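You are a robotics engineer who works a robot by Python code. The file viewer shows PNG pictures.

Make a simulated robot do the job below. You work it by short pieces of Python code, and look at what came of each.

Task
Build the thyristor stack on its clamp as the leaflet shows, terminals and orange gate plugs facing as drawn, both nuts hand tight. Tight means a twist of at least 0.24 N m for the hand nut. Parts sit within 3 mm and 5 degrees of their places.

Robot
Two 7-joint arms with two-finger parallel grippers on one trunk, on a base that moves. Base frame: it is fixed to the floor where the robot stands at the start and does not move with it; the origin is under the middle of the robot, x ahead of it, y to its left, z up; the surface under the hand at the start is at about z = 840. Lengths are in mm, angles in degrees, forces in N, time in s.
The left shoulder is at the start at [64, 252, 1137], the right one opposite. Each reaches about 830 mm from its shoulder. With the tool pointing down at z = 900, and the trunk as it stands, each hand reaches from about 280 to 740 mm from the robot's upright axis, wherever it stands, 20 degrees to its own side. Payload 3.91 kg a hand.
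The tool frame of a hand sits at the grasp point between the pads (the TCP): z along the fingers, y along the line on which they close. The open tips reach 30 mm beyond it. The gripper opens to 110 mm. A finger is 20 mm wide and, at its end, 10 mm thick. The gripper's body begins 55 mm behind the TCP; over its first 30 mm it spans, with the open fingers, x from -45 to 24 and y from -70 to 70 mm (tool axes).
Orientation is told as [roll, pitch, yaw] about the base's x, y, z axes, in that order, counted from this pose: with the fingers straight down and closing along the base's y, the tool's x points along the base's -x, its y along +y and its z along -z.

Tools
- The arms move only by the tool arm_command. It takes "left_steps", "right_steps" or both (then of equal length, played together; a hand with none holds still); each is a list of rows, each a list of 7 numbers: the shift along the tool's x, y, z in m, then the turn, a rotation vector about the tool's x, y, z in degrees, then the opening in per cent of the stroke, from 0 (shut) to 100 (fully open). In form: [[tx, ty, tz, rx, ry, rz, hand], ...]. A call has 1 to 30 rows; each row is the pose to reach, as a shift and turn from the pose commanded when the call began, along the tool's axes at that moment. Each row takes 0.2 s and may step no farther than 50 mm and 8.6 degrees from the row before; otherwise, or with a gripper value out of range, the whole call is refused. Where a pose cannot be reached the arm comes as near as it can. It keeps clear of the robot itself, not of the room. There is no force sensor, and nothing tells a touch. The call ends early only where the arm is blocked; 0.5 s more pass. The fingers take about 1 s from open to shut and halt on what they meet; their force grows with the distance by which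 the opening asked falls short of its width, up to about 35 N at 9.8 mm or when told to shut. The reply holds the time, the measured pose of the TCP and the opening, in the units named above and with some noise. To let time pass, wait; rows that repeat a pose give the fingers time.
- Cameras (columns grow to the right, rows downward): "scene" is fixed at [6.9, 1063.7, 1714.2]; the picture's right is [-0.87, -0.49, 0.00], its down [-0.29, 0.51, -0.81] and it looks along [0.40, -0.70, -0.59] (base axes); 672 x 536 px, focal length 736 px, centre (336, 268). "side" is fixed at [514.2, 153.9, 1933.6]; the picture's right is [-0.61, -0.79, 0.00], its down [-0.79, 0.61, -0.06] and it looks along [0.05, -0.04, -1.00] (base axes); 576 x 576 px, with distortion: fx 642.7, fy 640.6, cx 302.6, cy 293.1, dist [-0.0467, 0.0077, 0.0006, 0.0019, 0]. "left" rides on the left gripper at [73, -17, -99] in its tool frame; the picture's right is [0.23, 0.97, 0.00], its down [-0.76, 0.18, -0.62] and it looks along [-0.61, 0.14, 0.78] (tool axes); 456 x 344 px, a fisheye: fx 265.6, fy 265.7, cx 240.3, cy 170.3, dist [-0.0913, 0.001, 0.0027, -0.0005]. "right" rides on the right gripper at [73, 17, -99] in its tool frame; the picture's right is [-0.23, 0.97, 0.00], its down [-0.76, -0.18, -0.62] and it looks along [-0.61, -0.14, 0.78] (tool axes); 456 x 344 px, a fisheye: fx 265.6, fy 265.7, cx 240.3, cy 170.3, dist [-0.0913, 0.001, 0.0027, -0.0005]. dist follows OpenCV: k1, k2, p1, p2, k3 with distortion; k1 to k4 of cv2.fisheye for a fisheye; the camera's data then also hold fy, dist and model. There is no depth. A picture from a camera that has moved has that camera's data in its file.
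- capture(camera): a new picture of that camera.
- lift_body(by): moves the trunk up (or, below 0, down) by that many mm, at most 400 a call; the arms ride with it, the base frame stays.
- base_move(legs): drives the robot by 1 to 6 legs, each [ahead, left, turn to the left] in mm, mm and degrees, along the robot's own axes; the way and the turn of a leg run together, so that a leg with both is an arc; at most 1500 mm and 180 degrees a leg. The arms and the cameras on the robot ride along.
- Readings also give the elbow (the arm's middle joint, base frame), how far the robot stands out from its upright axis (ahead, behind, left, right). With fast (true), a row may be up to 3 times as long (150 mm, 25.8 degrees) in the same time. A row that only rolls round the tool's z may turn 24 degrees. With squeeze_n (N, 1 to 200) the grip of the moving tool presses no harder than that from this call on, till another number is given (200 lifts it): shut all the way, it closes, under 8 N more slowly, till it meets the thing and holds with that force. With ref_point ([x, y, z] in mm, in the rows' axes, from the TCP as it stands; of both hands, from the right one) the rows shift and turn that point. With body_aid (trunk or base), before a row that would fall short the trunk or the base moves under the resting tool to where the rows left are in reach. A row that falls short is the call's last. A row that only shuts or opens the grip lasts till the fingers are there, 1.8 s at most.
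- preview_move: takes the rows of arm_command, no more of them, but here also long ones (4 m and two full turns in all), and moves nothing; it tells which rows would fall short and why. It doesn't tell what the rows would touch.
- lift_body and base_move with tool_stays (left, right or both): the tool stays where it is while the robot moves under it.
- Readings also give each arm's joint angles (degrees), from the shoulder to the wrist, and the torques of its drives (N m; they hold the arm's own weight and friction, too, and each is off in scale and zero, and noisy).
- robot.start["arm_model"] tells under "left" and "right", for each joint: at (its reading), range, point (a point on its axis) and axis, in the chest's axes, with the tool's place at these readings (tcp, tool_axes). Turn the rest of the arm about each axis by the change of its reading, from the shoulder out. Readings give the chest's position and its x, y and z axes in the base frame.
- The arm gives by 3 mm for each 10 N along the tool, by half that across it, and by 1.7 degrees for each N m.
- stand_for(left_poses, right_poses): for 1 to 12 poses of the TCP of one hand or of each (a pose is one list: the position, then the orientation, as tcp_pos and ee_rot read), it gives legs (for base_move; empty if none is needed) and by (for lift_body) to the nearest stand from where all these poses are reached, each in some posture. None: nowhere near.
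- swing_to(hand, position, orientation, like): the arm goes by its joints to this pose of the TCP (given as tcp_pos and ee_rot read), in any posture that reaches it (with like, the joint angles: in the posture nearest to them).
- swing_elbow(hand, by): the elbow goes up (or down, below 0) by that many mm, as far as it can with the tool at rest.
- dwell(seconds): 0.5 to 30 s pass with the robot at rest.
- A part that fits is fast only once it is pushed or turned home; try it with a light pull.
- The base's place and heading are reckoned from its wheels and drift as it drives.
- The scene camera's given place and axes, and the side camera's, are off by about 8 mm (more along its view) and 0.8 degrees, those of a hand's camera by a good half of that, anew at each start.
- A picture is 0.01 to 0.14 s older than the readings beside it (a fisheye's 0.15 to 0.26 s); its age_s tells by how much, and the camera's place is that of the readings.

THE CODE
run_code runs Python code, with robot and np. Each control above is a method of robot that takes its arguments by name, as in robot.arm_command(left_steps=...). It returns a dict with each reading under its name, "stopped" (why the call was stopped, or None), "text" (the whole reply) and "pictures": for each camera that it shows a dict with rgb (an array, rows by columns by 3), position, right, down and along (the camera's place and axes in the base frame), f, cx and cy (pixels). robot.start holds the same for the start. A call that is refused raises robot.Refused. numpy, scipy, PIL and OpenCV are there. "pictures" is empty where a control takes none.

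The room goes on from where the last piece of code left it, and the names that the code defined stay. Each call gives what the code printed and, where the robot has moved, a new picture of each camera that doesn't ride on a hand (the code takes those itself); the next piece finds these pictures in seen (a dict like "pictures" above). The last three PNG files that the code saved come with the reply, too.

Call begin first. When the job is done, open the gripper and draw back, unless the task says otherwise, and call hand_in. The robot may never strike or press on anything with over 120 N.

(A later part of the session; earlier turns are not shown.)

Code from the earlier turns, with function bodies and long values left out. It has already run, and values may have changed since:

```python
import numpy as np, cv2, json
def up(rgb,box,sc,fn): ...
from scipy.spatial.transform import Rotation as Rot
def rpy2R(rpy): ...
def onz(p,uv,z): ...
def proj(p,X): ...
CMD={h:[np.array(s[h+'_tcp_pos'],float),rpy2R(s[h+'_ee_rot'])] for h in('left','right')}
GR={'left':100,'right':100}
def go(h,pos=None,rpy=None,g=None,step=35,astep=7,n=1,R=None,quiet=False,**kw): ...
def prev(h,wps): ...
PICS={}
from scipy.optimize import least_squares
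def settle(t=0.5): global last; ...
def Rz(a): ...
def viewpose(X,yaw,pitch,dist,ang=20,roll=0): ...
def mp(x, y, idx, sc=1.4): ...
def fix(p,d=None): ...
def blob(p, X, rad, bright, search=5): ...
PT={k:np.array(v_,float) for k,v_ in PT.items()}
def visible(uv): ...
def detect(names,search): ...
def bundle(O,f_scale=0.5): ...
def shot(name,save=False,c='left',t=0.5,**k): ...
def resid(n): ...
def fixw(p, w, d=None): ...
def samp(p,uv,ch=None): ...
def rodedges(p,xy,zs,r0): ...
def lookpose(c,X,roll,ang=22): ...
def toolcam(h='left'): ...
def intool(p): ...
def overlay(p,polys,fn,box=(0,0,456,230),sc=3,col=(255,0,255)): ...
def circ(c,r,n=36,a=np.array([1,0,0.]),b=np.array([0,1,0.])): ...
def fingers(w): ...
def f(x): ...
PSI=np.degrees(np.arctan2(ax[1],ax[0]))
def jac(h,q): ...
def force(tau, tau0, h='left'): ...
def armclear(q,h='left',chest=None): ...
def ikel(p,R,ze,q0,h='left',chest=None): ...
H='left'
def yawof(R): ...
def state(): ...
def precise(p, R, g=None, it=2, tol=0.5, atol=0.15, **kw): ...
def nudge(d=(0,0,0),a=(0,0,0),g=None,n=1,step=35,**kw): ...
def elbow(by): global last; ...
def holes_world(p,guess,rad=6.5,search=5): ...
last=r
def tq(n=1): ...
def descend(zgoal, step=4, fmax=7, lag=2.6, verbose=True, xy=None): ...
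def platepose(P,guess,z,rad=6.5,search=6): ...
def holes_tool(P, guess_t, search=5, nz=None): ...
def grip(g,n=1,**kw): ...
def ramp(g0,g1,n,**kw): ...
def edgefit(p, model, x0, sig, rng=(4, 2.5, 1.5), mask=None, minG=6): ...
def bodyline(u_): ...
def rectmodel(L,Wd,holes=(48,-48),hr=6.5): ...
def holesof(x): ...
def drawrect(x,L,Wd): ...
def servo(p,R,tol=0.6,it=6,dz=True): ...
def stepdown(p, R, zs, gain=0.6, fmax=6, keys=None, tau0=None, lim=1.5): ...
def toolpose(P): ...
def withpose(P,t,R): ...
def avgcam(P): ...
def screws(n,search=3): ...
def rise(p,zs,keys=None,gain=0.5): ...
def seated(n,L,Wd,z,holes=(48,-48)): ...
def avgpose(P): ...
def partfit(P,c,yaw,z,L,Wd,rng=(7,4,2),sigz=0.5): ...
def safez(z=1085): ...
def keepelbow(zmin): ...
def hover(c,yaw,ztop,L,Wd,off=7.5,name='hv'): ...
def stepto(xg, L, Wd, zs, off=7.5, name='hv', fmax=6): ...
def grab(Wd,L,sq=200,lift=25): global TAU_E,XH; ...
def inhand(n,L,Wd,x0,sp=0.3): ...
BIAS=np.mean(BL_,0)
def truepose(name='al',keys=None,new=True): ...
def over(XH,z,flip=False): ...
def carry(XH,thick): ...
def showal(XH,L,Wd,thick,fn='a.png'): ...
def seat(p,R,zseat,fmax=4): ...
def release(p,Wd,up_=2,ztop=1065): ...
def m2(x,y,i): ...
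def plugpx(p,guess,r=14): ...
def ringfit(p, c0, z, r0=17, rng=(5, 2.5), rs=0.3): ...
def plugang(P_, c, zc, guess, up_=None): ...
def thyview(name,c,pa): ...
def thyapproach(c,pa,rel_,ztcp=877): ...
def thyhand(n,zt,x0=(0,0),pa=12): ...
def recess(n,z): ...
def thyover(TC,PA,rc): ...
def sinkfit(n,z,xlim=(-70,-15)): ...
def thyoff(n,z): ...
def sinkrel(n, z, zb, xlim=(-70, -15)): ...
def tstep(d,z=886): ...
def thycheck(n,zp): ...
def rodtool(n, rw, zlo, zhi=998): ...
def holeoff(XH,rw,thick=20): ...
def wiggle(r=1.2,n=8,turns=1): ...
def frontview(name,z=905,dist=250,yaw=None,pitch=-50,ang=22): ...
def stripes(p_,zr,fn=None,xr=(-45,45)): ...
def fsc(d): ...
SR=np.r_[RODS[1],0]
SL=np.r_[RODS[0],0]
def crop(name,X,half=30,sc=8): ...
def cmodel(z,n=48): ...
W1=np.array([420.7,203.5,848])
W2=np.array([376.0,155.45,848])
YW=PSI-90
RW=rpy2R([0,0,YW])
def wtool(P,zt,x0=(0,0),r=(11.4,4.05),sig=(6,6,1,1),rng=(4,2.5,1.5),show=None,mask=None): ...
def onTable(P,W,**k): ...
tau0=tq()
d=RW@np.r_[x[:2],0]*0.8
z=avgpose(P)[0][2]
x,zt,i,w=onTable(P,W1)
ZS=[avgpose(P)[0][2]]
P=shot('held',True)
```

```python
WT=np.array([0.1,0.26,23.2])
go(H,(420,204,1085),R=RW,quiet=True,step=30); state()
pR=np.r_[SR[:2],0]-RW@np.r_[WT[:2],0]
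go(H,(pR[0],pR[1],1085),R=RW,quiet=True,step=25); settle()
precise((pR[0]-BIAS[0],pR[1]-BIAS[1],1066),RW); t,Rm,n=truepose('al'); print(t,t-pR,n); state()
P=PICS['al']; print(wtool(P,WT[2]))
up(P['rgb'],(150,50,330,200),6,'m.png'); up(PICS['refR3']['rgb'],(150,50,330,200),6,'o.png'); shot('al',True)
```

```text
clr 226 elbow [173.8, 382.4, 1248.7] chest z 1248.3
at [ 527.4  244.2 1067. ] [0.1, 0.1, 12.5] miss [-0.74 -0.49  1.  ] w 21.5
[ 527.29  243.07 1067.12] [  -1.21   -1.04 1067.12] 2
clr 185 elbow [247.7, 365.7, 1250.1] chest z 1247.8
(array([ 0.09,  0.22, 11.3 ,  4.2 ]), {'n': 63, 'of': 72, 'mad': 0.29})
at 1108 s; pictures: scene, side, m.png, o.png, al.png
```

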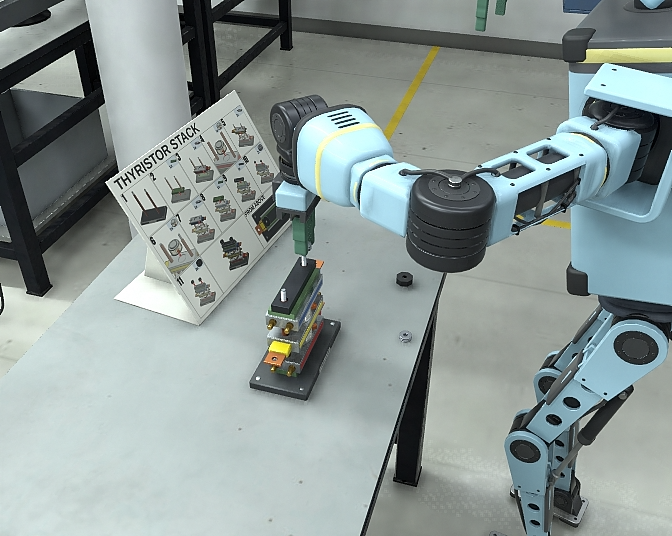

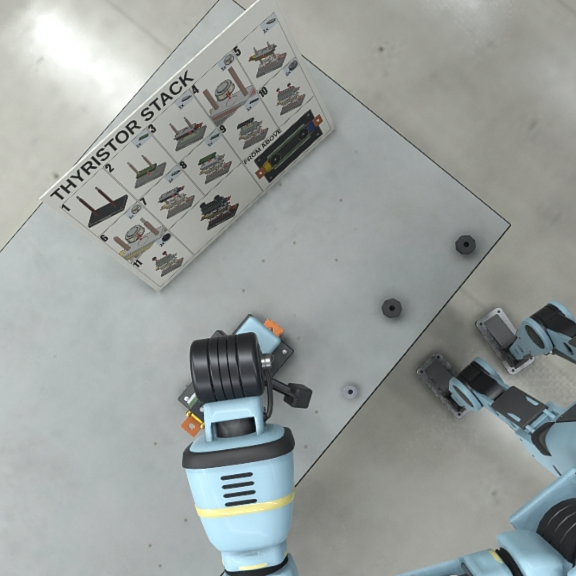

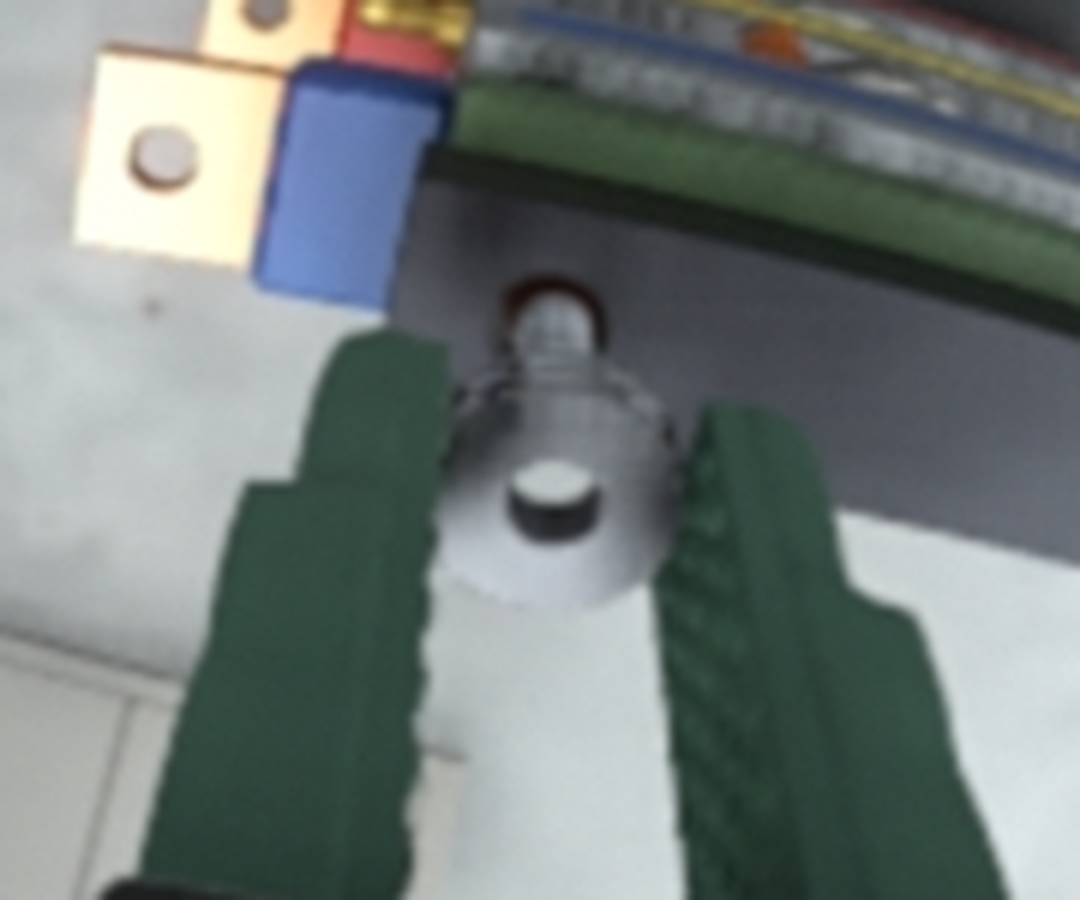

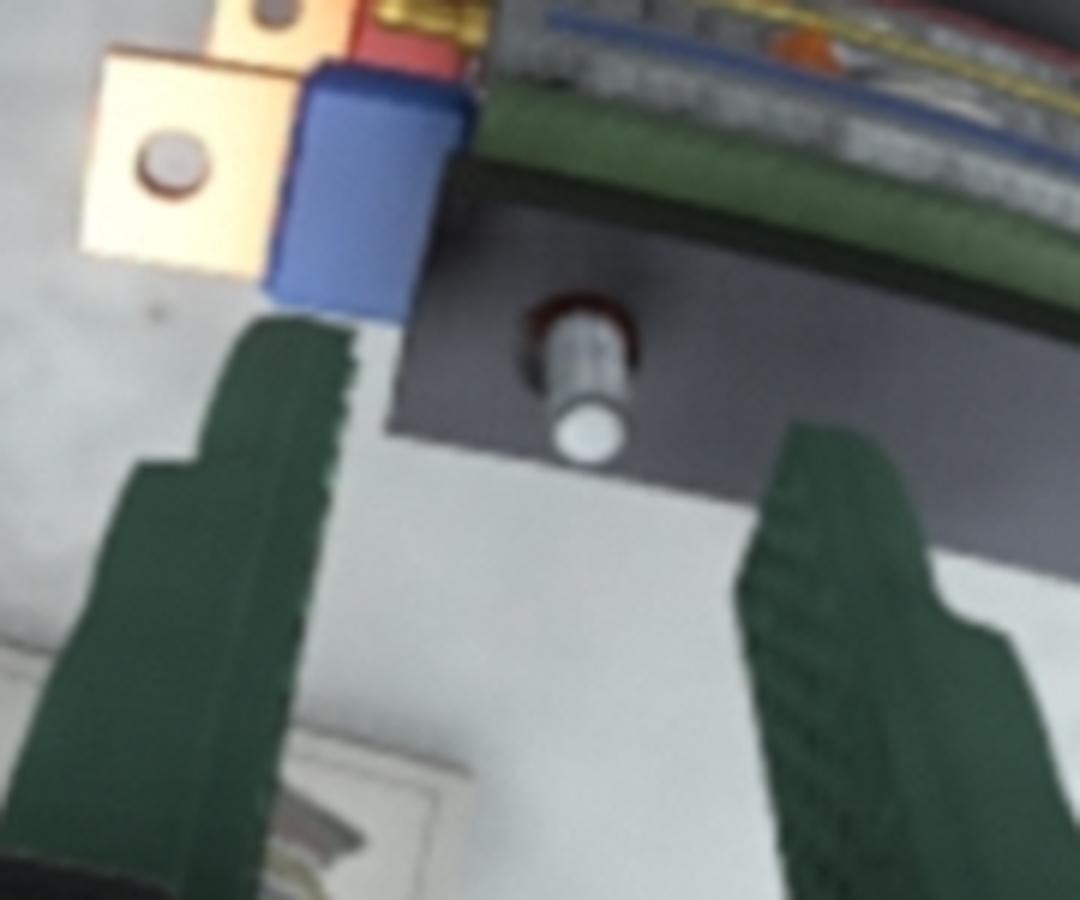

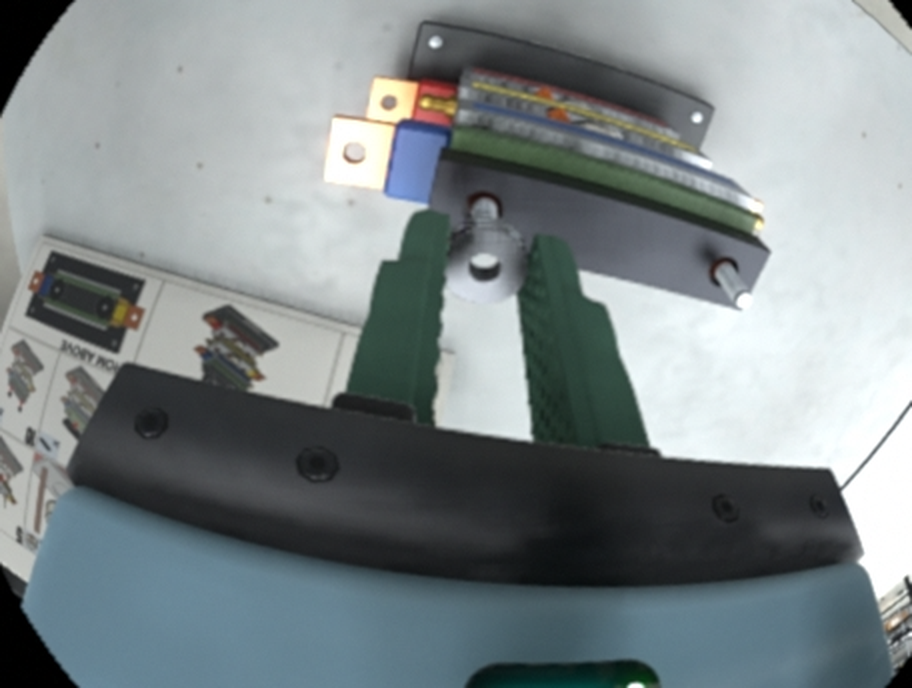

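```python
FEAT={'tR':(np.r_[SR[:2],1023.],3.0),'tL':(np.r_[SL[:2],1023.],3.0)}
F0={k:(PT[k].copy(),4.0) for k in ('sFR','sFL','sBR','sBL')}; F0.update(FEAT)
def feats(P,keys,F=F0,search=3):
    p=avgcam(P); out={}
    for k in keys:
        X,r=F[k]; uv=proj(p,X)
        if not (6<uv[0]<450 and 3<uv[1]<230): continue
        b=blob(p,X,r,True,search)
        if b is not None and 0.7*r<b[1]<1.35*r and b[3]>30: out[k]=b[0]
    return out
def camfit(P,uv,F,sz=0.46):
    t0,R0=avgpose(P)
    def f(y):
        R_=Rot.from_rotvec(y[3:]).as_matrix()@R0; q=withpose(P,y[:3],R_)
        return np.r_[np.concatenate([(proj(q,F[k][0])-uv[k])/0.15 for k in uv]),(y[:3]-t0-np.r_[BIAS[:2],0])/[0.7,0.7,sz],np.degrees(y[3:])/0.06]
    o=least_squares(f,np.r_[t0,0,0,0]); return o.x[:3],Rot.from_rotvec(o.x[3:]).as_matrix()@R0,(o.fun[:2*len(uv)]*0.15).round(2)
REF={}
for nm,keys in (('refR3',['sFR','sFL','tR','tL']),('refL3',['sFR','sFL','tR','tL']),('refR2',['sBR','sBL','tR','tL']),('refL2',['sBR','sBL','tR','tL'])):
    P=PICS[nm]; uv=feats(P,keys,search=4); t,Rm,res=camfit(P,uv,F0); print(nm,list(uv),t,avgpose(P)[0],res)
    q=withpose(P,t,Rm); REF[nm]={k:(onz(q,uv[k],F0[k][0][2]),F0[k][1]) for k in uv}
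    print({k:(v[0]-F0[k][0]).round(2)[:2] for k,v in REF[nm].items()})
def studtool(P,side,keys=None):
    F=REF['ref'+side+'3']; keys=[k for k in F if k!='t'+side] if keys is None else keys
    uv=feats(P,keys,F); t,Rm,res=camfit(P,uv,F); return Rm.T@(F['t'+side][0]-t),t,Rm,list(uv),res
print(studtool(PICS['al'],'R'))
```

```text
refR3 ['sFR', 'sFL', 'tR', 'tL'] [ 530.4   241.29 1057.93] [ 529.45  240.75 1058.39] [ 0.13 -0.15 -0.1   0.12  0.03  0.05 -0.08 -0.03]
{'sFR': array([ 0.23, -0.05]), 'sFL': array([-0.22,  0.03]), 'tR': array([-0.02, -0.03]), 'tL': array([-0.01,  0.08])}
refL3 ['sFR', 'sFL', 'tR', 'tL'] [ 507.97  333.25 1060.23] [ 508.21  334.61 1059.3 ] [ 0.33 -0.15 -0.05  0.1  -0.27  0.24  0.07 -0.19]
{'sFR': array([ 0.29, -0.34]), 'sFL': array([-0.15, -0.01]), 'tR': array([-0.23,  0.16]), 'tL': array([0.13, 0.02])}
refR2 ['sBR', 'sBL', 'tR', 'tL'] [ 527.31  239.49 1059.02] [ 527.9   240.33 1057.67] [-0.16 -0.31  0.31 -0.41 -0.08  0.41 -0.02 -0.05]
{'sBR': array([-0.25, -0.34]), 'sBL': array([-0.6 ,  0.19]), 'tR': array([0.25, 0.08]), 'tL': array([-0.03, -0.02])}
refL2 ['sBR', 'sBL', 'tR', 'tL'] [ 504.14  331.51 1063.17] [ 506.68  335.11 1060.16] [-0.5  -0.54  0.69 -1.7   0.22 -1.36 -0.21  2.29]
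{'sBR': array([-0.2 , -0.98]), 'sBL': array([-2.26, -0.24]), 'tR': array([-0.94, -0.65]), 'tL': array([1.37, 0.54])}
(array([-1.2 ,  0.72, 43.58]), array([ 527.32,  243.3 , 1066.58]), array([[-0.98, -0.22, -0.  ],
       [-0.22,  0.98,  0.  ],
       [ 0.  ,  0.  , -1.  ]]), ['sFR', 'sFL'], array([ 0.12,  0.02, -0.14, -0.05]))
at 1108 s; pictures: none, as the robot has not moved
```

```python
def aim(side,WT,zgoal,gain=0.8,R=None,lim=2.0,keys=None,new=False):
    # zgoal: wanted tool-z of the stud tip
    R=RW if R is None else R
    if new: shot('al')
    s,t,Rm,ks,res=studtool(PICS['al'],side,keys); e=Rm@np.r_[s[:2]-WT[:2],0]
    a=np.degrees(Rot.from_matrix(R@Rm.T).as_rotvec()); a[np.abs(a)<0.15]=0
    r=nudge(np.r_[np.clip(gain*e[:2],-lim,lim),min(zgoal-s[2],0)],0.5*a,n=2,step=5); shot('al')
    s,t,Rm,ks,res=studtool(PICS['al'],side,keys); F=force(tq(),TAU0)
    print('stud in tool',s.round(2),'err',(s[:2]-WT[:2]).round(2),'z',t[2].round(1),'cmd',CMD[H][0].round(1),ks,res,'F',F[:3].round(1),F[3:].round(2),last['left_ee_rot'])
    return s,F
TAU0=tq(2); KS=['sFR','sFL']
for zg in (39,36,33.5): s,F=aim('R',WT,zg,keys=KS)
up(PICS['al']['rgb'],(200,80,290,170),10,'m.png')
```

```text
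stud in tool [-1.08  0.62 39.29] err [-1.18  0.36] z 1062.3 cmd [ 525.2  247.3 1062.8] ['sFR', 'sFL'] [ 0.07  0.12 -0.03 -0.11] F [0.8 0.  0. ] [-0.    0.13  0.01] [0.1, 0.1, 12.5]
stud in tool [-1.2  -0.42 36.29] err [-1.3  -0.68] z 1059.3 cmd [ 526.1  247.7 1059.5] ['sFR', 'sFL'] [ 0.12  0.05 -0.1  -0.07] F [0.8 0.1 0. ] [-0.01  0.12 -0.  ] [0.1, 0.1, 12.5]
stud in tool [ 0.62  0.16 32.74] err [ 0.52 -0.1 ] z 1055.7 cmd [ 527.2  247.4 1056.7] ['sFR', 'sFL'] [ 0.05 -0.06 -0.03  0.08] F [0.7 0.1 0.1] [-0.01  0.11 -0.01] [0.0, 0.1, 13.1]
at 1114 s; pictures: scene, side, m.png
```

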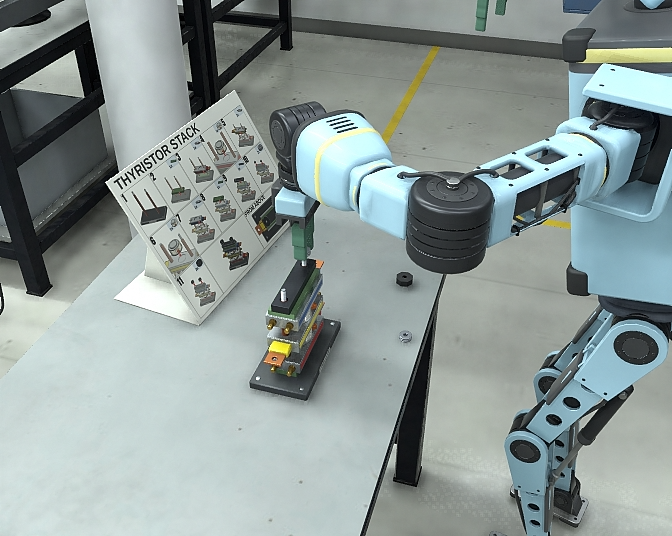

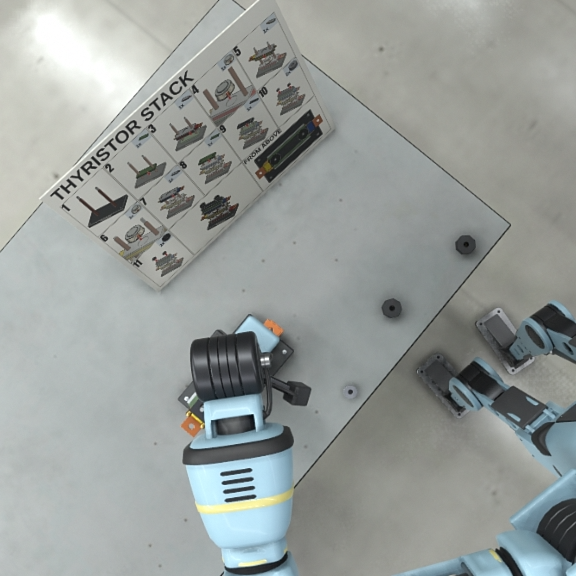

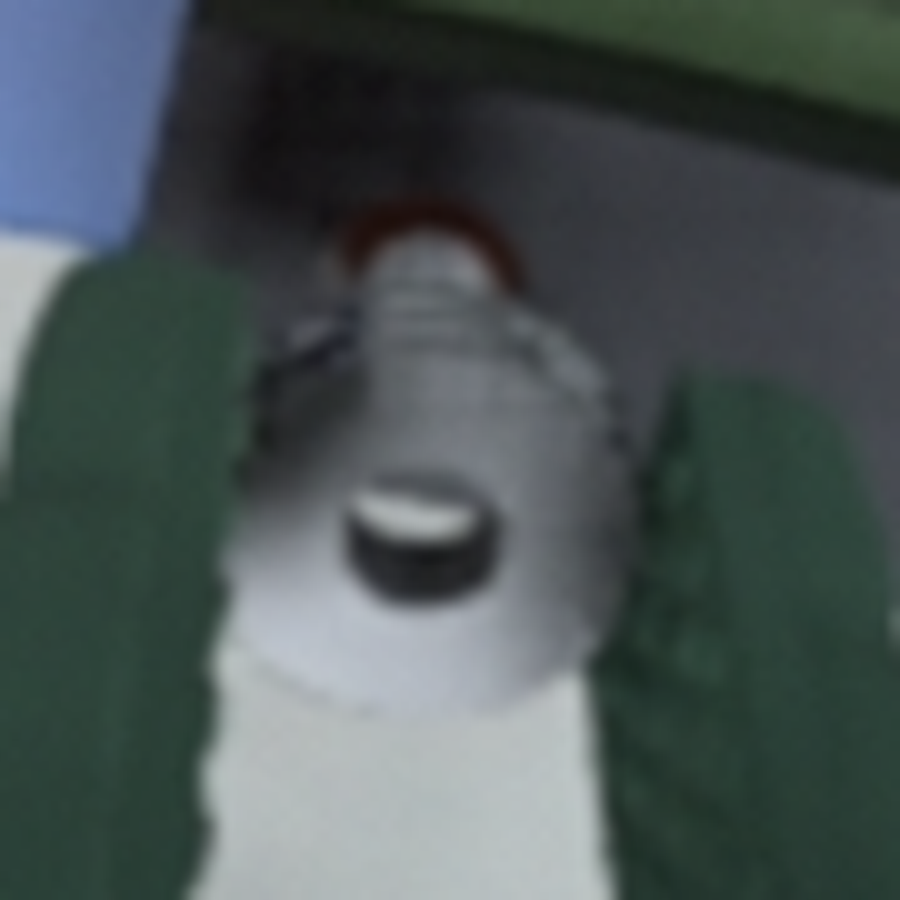

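```python
for zg in (31,29.5,28,26,23):
    s,F=aim('R',WT,zg,keys=KS,gain=0.4)
    if F[2]>4: print('CONTACT'); break
print(wtool(PICS['al'],WT[2]))
up(PICS['al']['rgb'],(200,80,290,170),10,'m.png')
```

```text
stud in tool [ 0.44  0.58 31.48] err [0.34 0.32] z 1054.5 cmd [ 527.   247.3 1055. ] ['sFR', 'sFL'] [ 0.11  0.04 -0.08 -0.06] F [ 1.6 -0.2 -0.3] [-0.01  0.29 -0.01] [0.0, 0.1, 13.1]
stud in tool [-0.08 -0.48 28.79] err [-0.18 -0.74] z 1051.8 cmd [ 526.9  247.4 1053. ] ['sFR', 'sFL'] [ 0.08  0.06 -0.03 -0.03] F [ 1.2 -0.2  0.1] [ 0.02  0.21 -0.  ] [0.0, 0.0, 12.6]
stud in tool [ 0.14  0.37 28.31] err [0.04 0.11] z 1051.3 cmd [ 527.   247.2 1052.2] ['sFR', 'sFL'] [ 0.2   0.08 -0.15 -0.1 ] F [ 1.2  0.5 -0.2] [0.03 0.32 0.02] [0.1, 0.0, 12.6]
stud in tool [ 0.03  0.29 26.04] err [-0.07  0.03] z 1049.0 cmd [ 527.   247.2 1049.9] ['sFR', 'sFL'] [ 0.09  0.02 -0.09 -0.06] F [ 1.9 -0.1 -0.1] [-0.02  0.35  0.01] [0.0, 0.0, 12.6]
stud in tool [ 0.26  0.35 22.74] err [0.16 0.09] z 1045.7 cmd [ 527.   247.2 1046.8] ['sFR', 'sFL'] [ 0.1   0.01 -0.13  0.02] F [ 1.6 -0.2 -0. ] [0.03 0.29 0.01] [0.0, 0.1, 13.1]
(array([-0.41,  0.  , 11.55,  3.71]), {'n': 53, 'of': 72, 'mad': 0.27})
at 1122 s; pictures: scene, side, m.png
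```

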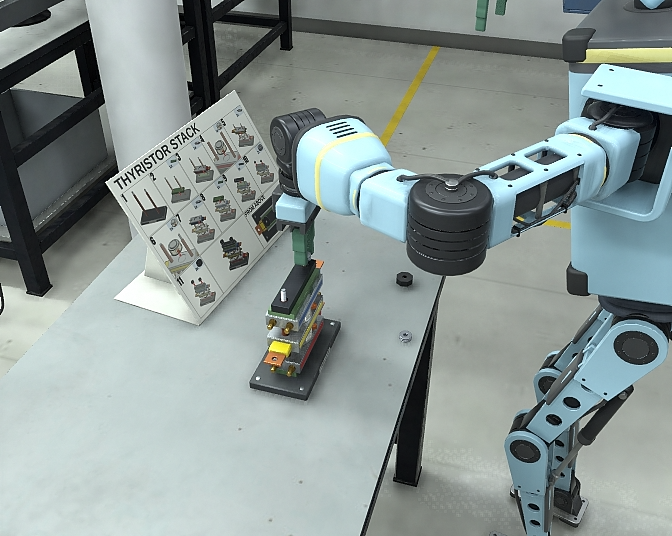

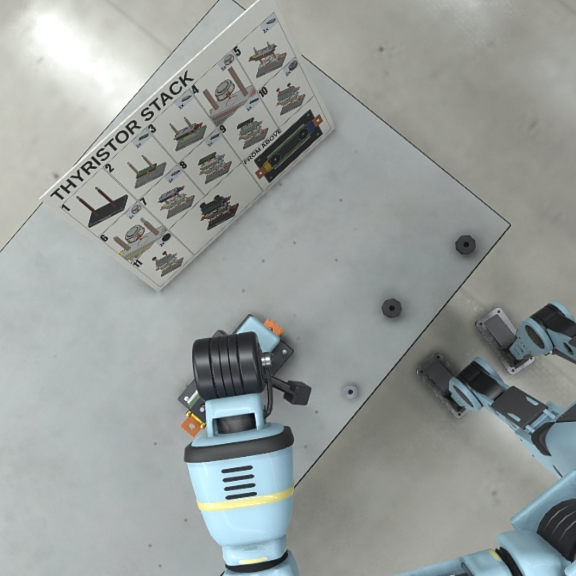

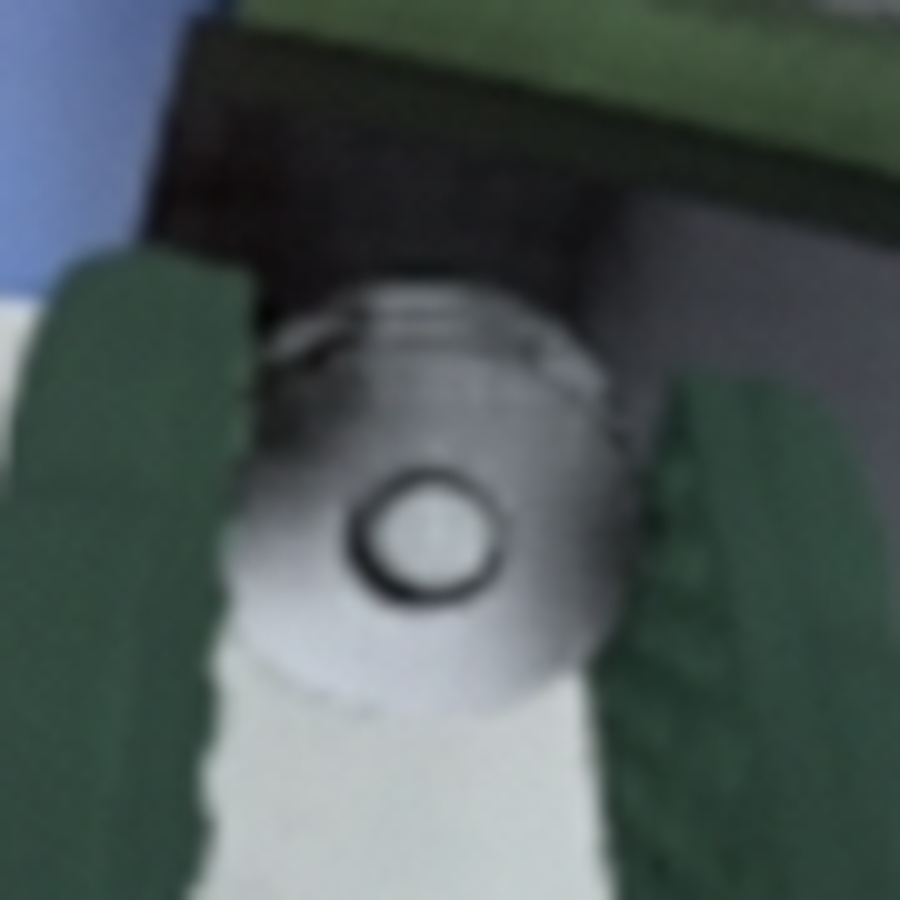

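```python
for zg in (19,15.5,13.5,12.3,11.3,10.5,10):
    s,F=aim('R',WT,zg,keys=KS,gain=0.3)
    if F[2]>3.5: print('CONTACT'); break
up(PICS['al']['rgb'],(200,80,290,170),10,'m.png')
```

```text
stud in tool [-0.05  0.05 18.62] err [-0.15 -0.21] z 1041.6 cmd [ 526.9  247.2 1043.1] ['sFR', 'sFL'] [ 0.16  0.   -0.17  0.04] F [ 2.8 -0.5  0. ] [0.11 0.53 0.01] [0.0, 0.1, 13.1]
stud in tool [-0.19  0.19 16.01] err [-0.29 -0.07] z 1039.0 cmd [ 527.   247.2 1040. ] ['sFR', 'sFL'] [ 0.09  0.03 -0.09 -0.02] F [2.2 2.4 0.4] [ 0.13  0.34 -0.  ] [0.1, 0.0, 12.7]
stud in tool [-0.06  0.2  13.38] err [-0.16 -0.06] z 1036.4 cmd [ 527.1  247.2 1037.5] ['sFR', 'sFL'] [ 0.12 -0.01 -0.12  0.  ] F [1.3 2.  0.4] [0.09 0.42 0.01] [0.0, 0.1, 12.6]
stud in tool [-0.23  0.56 12.7 ] err [-0.33  0.3 ] z 1035.7 cmd [ 527.1  247.2 1036.4] ['sFR', 'sFL'] [ 0.24  0.06 -0.28 -0.09] F [ 2.9 -0.1  0.2] [ 0.08  0.55 -0.  ] [-0.2, 0.1, 12.6]
stud in tool [-0.01 -0.01 11.06] err [-0.11 -0.27] z 1034.1 cmd [ 527.2  247.3 1035. ] ['sFR', 'sFL'] [ 0.1  -0.04 -0.12  0.06] F [ 2.4 -0.2  0.8] [ 0.05  0.45 -0.02] [-0.2, 0.1, 12.6]
stud in tool [ 0.   -0.02 10.87] err [-0.1  -0.28] z 1033.9 cmd [ 527.3  247.2 1034.4] ['sFR', 'sFL'] [ 0.11  0.04 -0.17 -0.02] F [ 3.1 -0.2  2.6] [0.09 0.56 0.02] [-0.1, 0.1, 13.1]
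stud in tool [-0.01  0.06 10.89] err [-0.11 -0.2 ] z 1033.9 cmd [ 527.3  247.1 1033.6] ['sFR', 'sFL'] [ 0.09  0.04 -0.14 -0.02] F [2.7 0.2 2.5] [ 0.01  0.42 -0.01] [-0.1, 0.0, 13.1]
at 1133 s; pictures: scene, side, m.png
```

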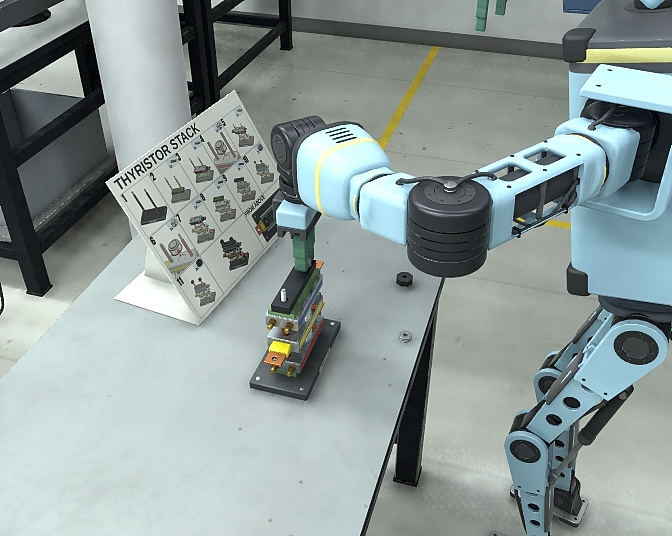

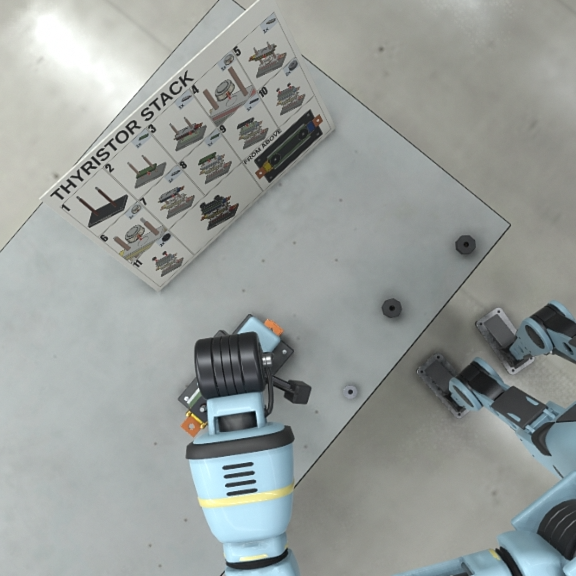

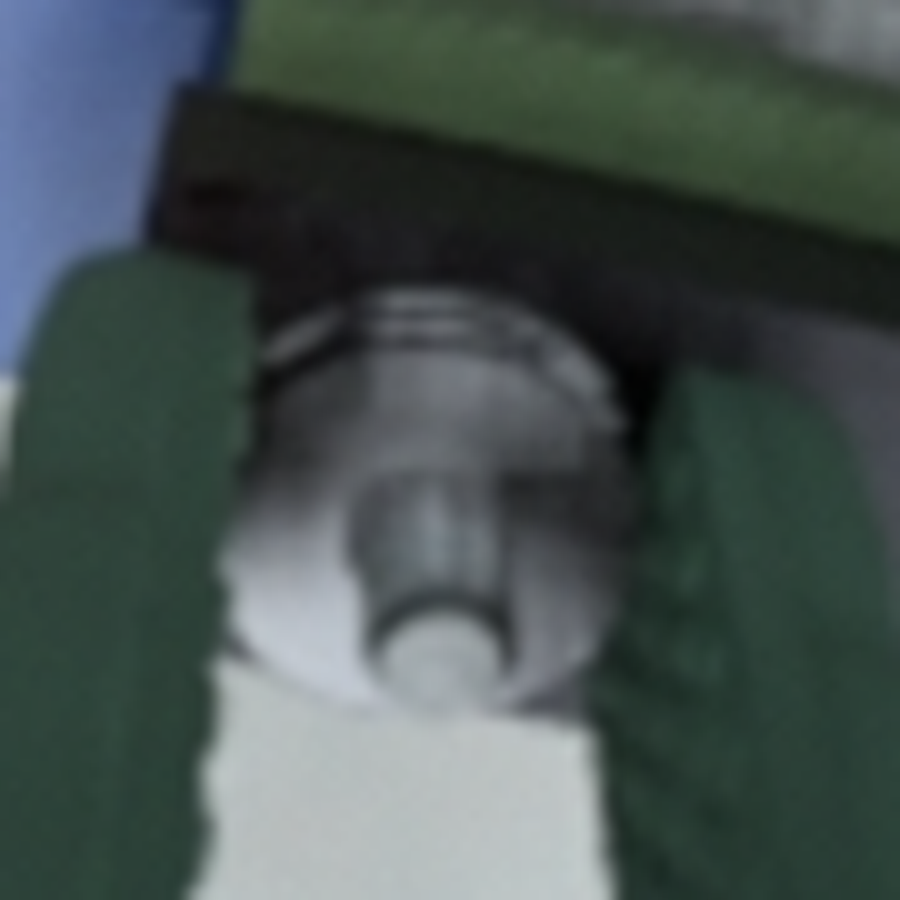

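```python
nudge((0,0,0.8)); ramp(18,32,5); settle()
nudge((0,0,8),step=4); nudge((0,0,18),step=9); P=shot('wR'); print(studtool(P,'R',KS))
up(P['rgb'],(170,50,400,190),5,'m.png')
nudge((0,0,25),step=15)
go(H,(400,180,1085),R=RW,quiet=True); go(H,(W2[0],W2[1],925),R=RW,g=33,quiet=True)
precise((W2[0]+0.5,W2[1],888),RW); P=shot('hv',True); x,zt,i,w=onTable(P,W2,show='o.png'); print(x,zt,i,w); state()
```

```text
width 34.9 [ 527.3  245.  1034.2] [0.0, 0.1, 13.1]
(array([ 0.01,  0.07, 35.93]), array([ 528.39,  244.16, 1058.93]), array([[-0.97, -0.23, -0.  ],
       [-0.23,  0.97,  0.  ],
       [ 0.  ,  0.  , -1.  ]]), ['sFR', 'sFL'], array([ 0.15,  0.04, -0.14, -0.08]))
at [376.2 154.5 888.6] [0.1, 0.1, 12.7] miss [-0.3  -0.95  0.6 ] w 35.8
[ 1.07  1.15 11.37  4.08] 40.434598777837934 {'n': 72, 'of': 72, 'mad': 0.12} [375.58 154.67 848.  ]
clr 135 elbow [207.8, 376.2, 1208.1] chest z 1249.0
at 1147 s; pictures: scene, side, m.png, hv.png, o.png
```

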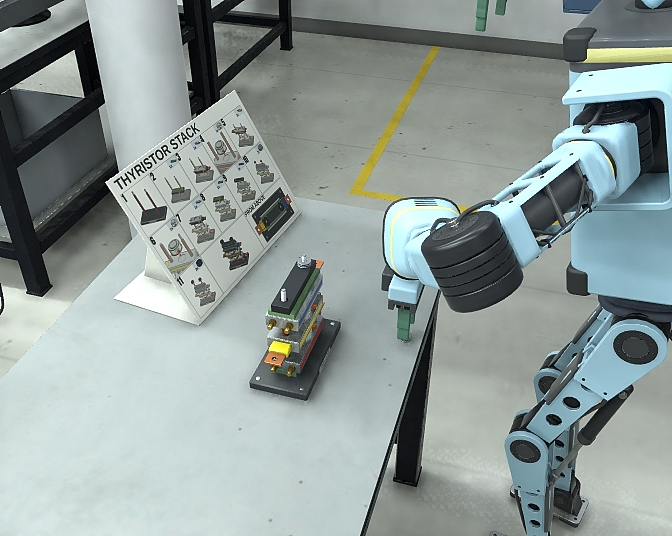

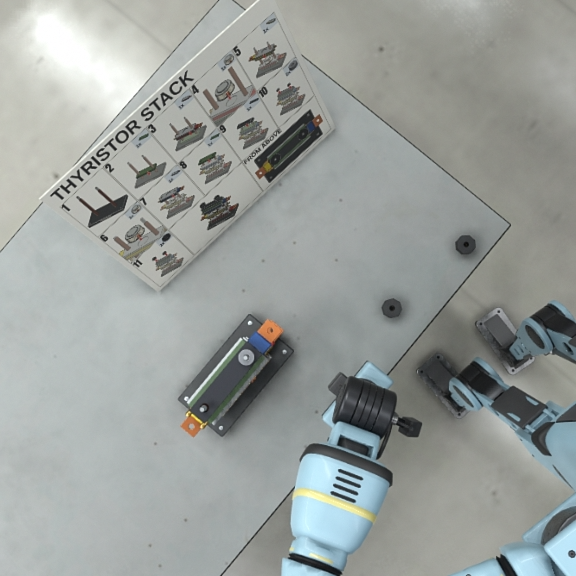

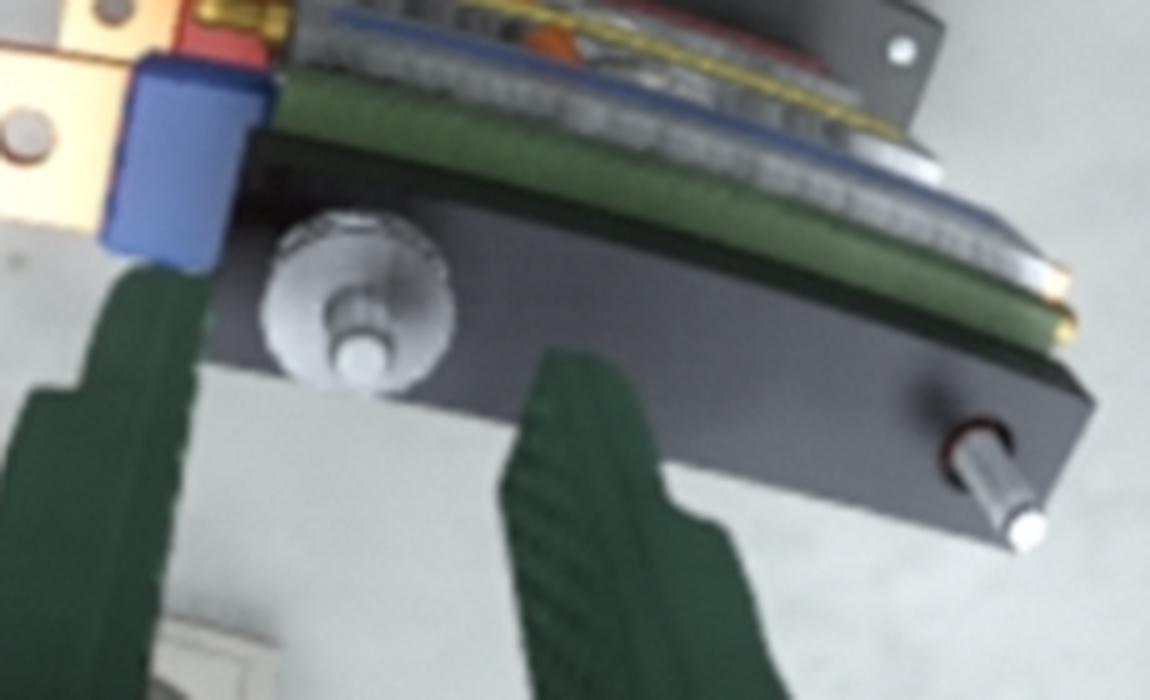

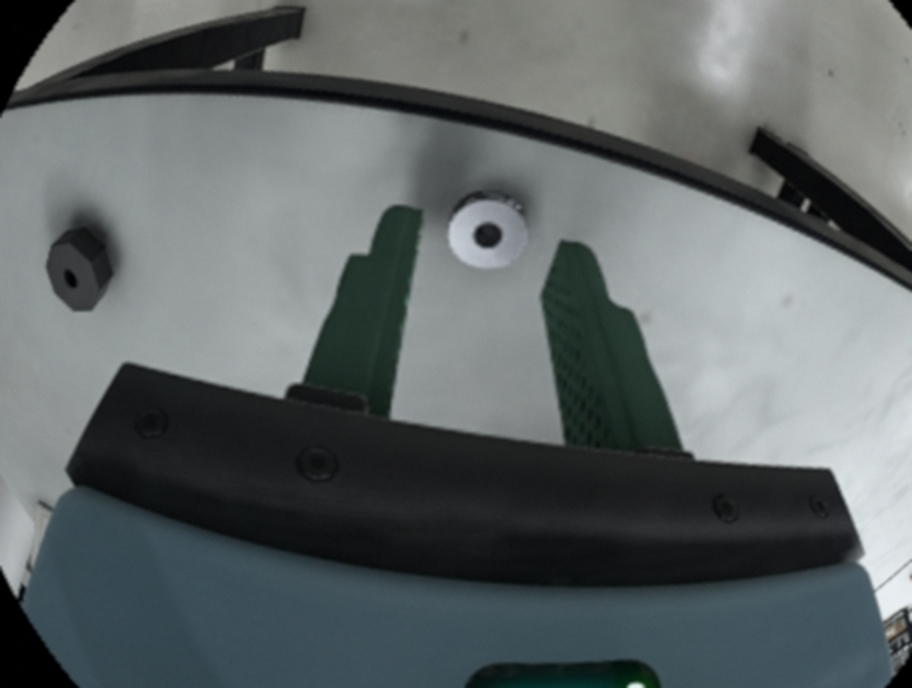

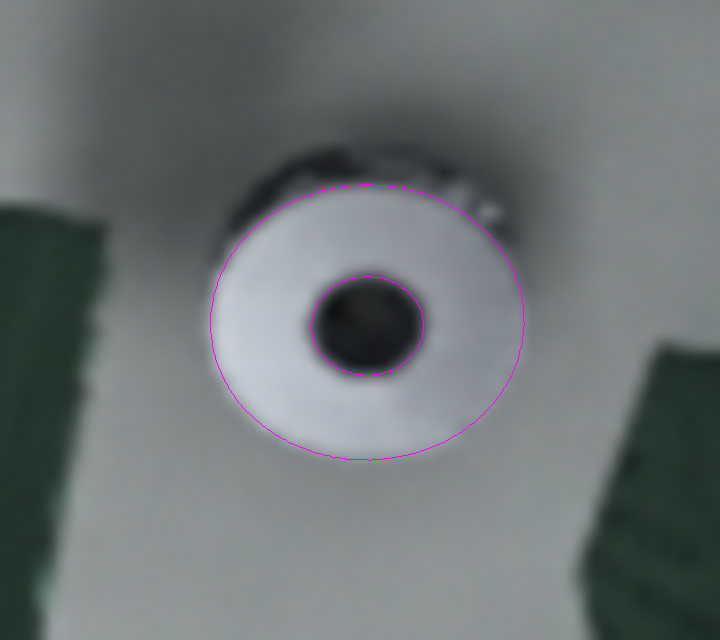

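```python
tau0=tq(); ZO=[]
for zg in (879,874,871.5):
    d=RW@np.r_[x[:2],0]*0.8; z=avgpose(P)[0][2] if not ZO else CMD[H][0][2]+np.mean(ZO)
    nudge((d[0],d[1],zg-z),step=4,n=2); P=shot('hv'); ZO.append(avgpose(P)[0][2]-CMD[H][0][2]); x,zt,i,w=onTable(P,W2,show='o.png'); print(x,zt,i,w,avgpose(P)[0],ZO,last['left_ee_rot'],force(tq(),tau0).round(1))
```

```text
[-0.58 -0.54 11.36  4.08] 31.023088532400372 {'n': 72, 'of': 72, 'mad': 0.1} [376.28 155.16 848.  ] [375.62 155.49 879.02] [np.float64(-0.10866072110263758)] [0.1, 0.1, 12.7] [ 0.7 -0.8 -1.3  0.1  0.1  0. ]
[-0.31 -0.09 11.37  4.13] 26.37994120824557 {'n': 70, 'of': 72, 'mad': 0.11} [375.9  155.78 848.  ] [375.59 155.74 874.38] [np.float64(-0.10866072110263758), np.float64(0.27227556038212697)] [0.1, 0.1, 12.7] [ 1.  -0.9 -1.   0.2  0.2  0. ]
[-0.35 -0.06 11.4   4.15] 24.220541085836636 {'n': 71, 'of': 72, 'mad': 0.13} [376.05 155.96 848.  ] [375.66 155.85 872.22] [np.float64(-0.10866072110263758), np.float64(0.27227556038212697), np.float64(0.8035277668811887)] [0.1, 0.1, 12.7] [ 1.5 -0.9 -1.8  0.2  0.3  0. ]
at 1153 s; pictures: scene, side, o.png
```

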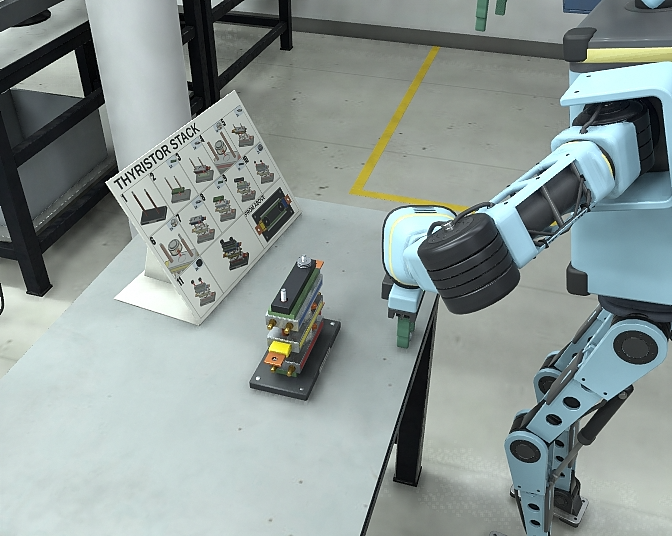

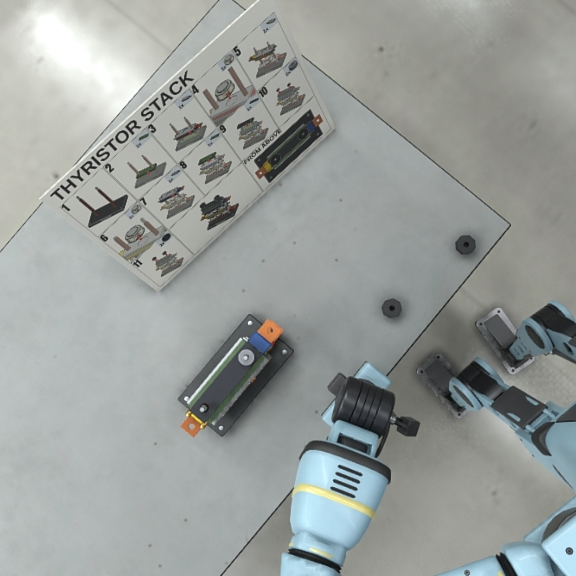

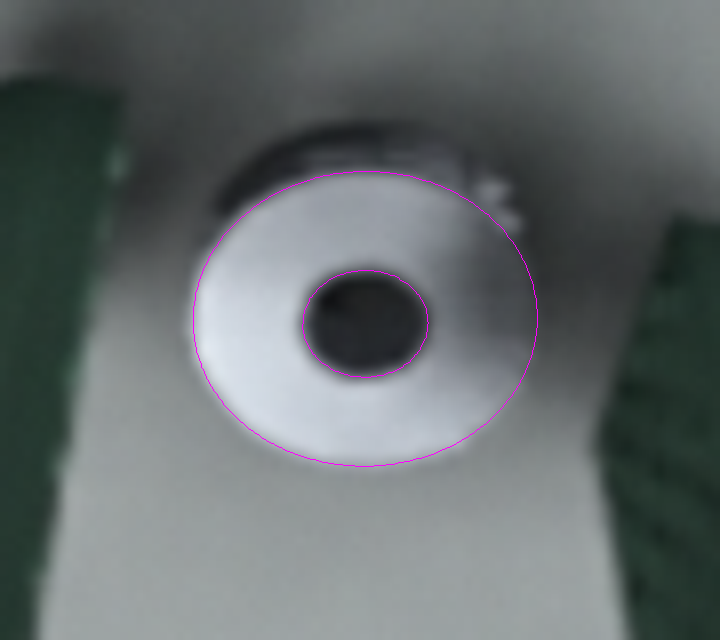

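```python
ramp(GR[H],19,6,squeeze_n=200); grip(0,3); P=shot('held0'); print('w',last['left_grip_width'],avgpose(P)[0],force(tq(),tau0).round(1))
print(wtool(P,23.9))
nudge((0,0,20),step=7); P=shot('held'); print('w',last['left_grip_width']); x,i=wtool(P,23.9,show='o.png'); print(x,i)
assert 20<last['left_grip_width']<23 and np.abs(x[:2]).max()<2
WT=np.r_[x[:2],23.9]
go(H,(390,175,1085),R=RW,quiet=True,step=30)
pL=np.r_[SL[:2],0]-RW@np.r_[WT[:2],0]
go(H,(pL[0],pL[1],1085),R=RW,quiet=True,step=25); settle()
precise((pL[0]-BIAS[0],pL[1]-BIAS[1],1067),RW); P=shot('al',True); print(studtool(P,'L',KS)); state(); print(wtool(P,WT[2]))
```

```text
width 22.1 [374.8 155.9 871.4] [-0.4, -0.3, 12.8]
width 20.3 [374.8 155.8 871.6] [-0.4, -0.3, 12.8]
w 20.3 [375.55 154.65 871.91] [ 1.   0.1 -0.7 -0.   0.2  0. ]
(array([-0.19,  0.24, 11.52,  4.17]), {'n': 57, 'of': 72, 'mad': 0.12})
w 20.3
[-0.2   0.21 11.47  4.21] {'n': 51, 'of': 72, 'mad': 0.21}
at [ 506.9  337.8 1065.6] [0.0, 0.0, 12.7] miss [ 0.23 -0.17 -1.4 ] w 20.3
(array([-1.44,  1.53, 42.83]), array([ 506.19,  335.85, 1065.82]), array([[-0.98, -0.22,  0.  ],
       [-0.22,  0.98,  0.  ],
       [-0.  , -0.  , -1.  ]]), ['sFR', 'sFL'], array([-0.04, -0.07,  0.03,  0.03]))
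clr 184 elbow [199.9, 380.2, 1239.1] chest z 1249.0
(array([-0.3 , -0.11, 11.79,  4.36]), {'n': 53, 'of': 72, 'mad': 0.28})
at 1167 s; pictures: scene, side, o.png, al.png
```

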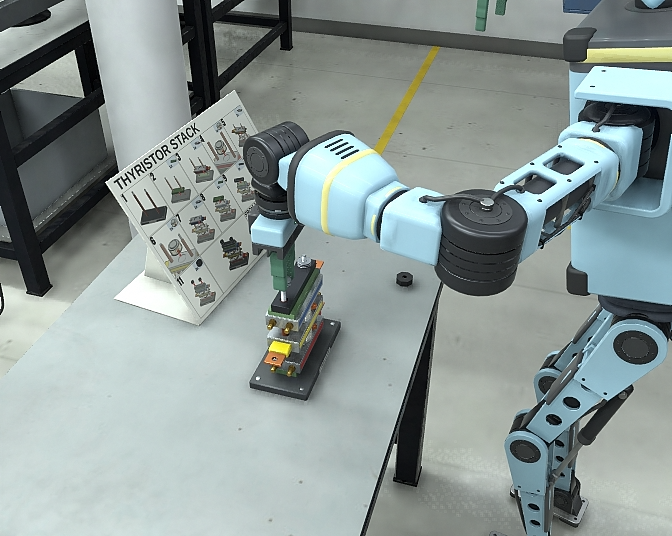

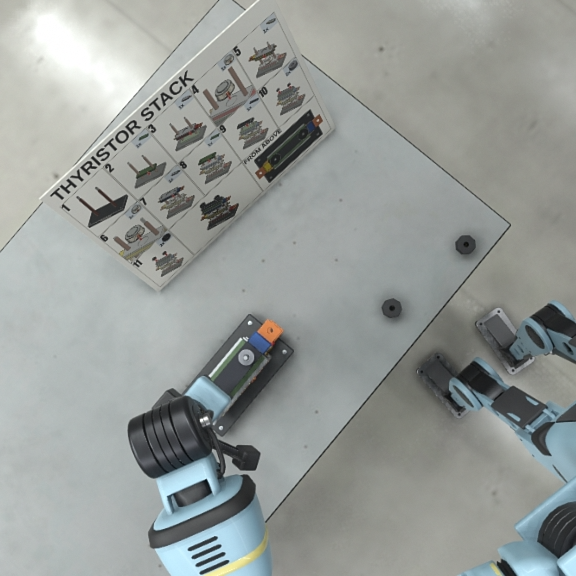

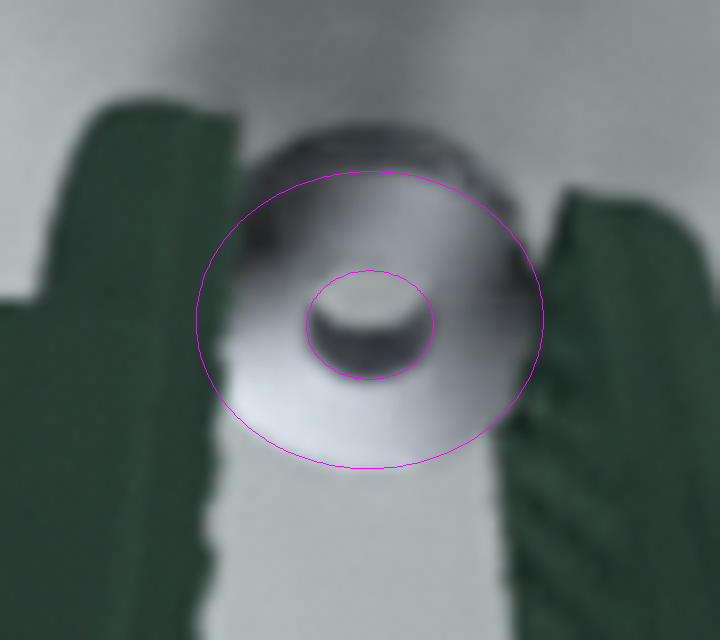

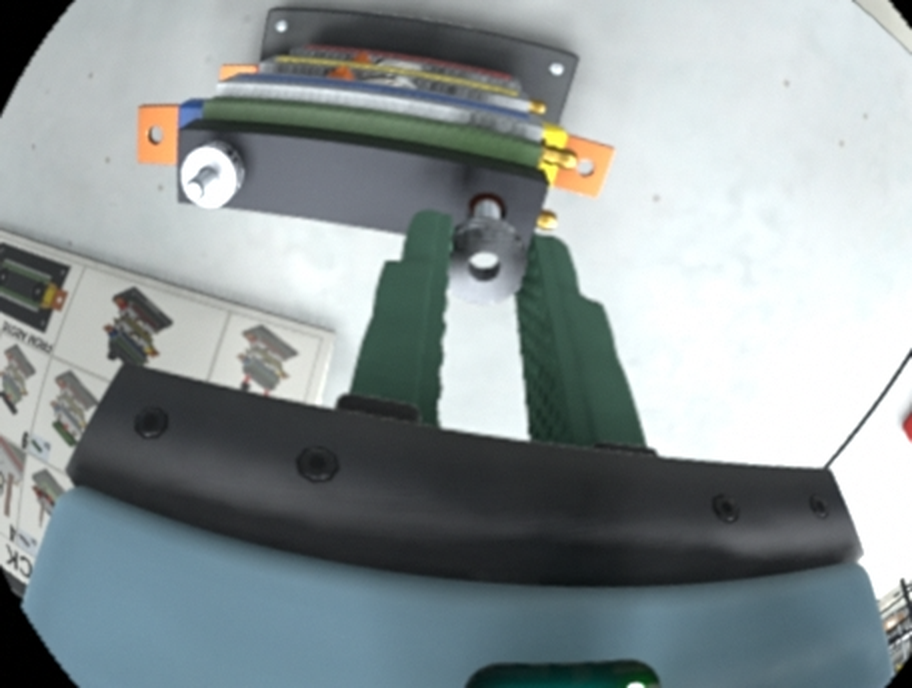

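```python
TAU0=tq(2)
for zg in (40,37.5,35.5,33.8): s,F=aim('L',WT,zg,keys=KS,gain=0.7)
up(PICS['al']['rgb'],(200,80,290,170),10,'m.png')
```

```text
stud in tool [-0.58  0.49 40.36] err [-0.39  0.28] z 1063.4 cmd [ 505.8  340.2 1064.3] ['sFR', 'sFL'] [-0.13 -0.04  0.12  0.  ] F [ 0.5 -0.2  0.2] [0.05 0.1  0.  ] [0.0, 0.0, 12.7]
stud in tool [-0.23  0.4  37.75] err [-0.03  0.19] z 1060.8 cmd [ 506.   340.5 1061.4] ['sFR', 'sFL'] [-0.05 -0.06  0.01  0.06] F [ 0.9 -0.3  0. ] [0.04 0.13 0.02] [0.0, 0.0, 12.7]
stud in tool [-0.4   0.64 34.66] err [-0.2   0.43] z 1057.7 cmd [ 506.   340.6 1059.1] ['sFR', 'sFL'] [-0.07 -0.05  0.06  0.08] F [ 0.5 -0.2 -0.3] [0.02 0.09 0.01] [0.0, 0.0, 12.7]
stud in tool [-1.21  0.7  33.76] err [-1.01  0.5 ] z 1056.8 cmd [ 506.1  340.9 1058.3] ['sFR', 'sFL'] [-0.05 -0.02  0.04 -0.01] F [ 0.6 -0.5  0.2] [ 0.08  0.11 -0.  ] [0.0, 0.0, 12.7]
at 1174 s; pictures: scene, side, m.png
```

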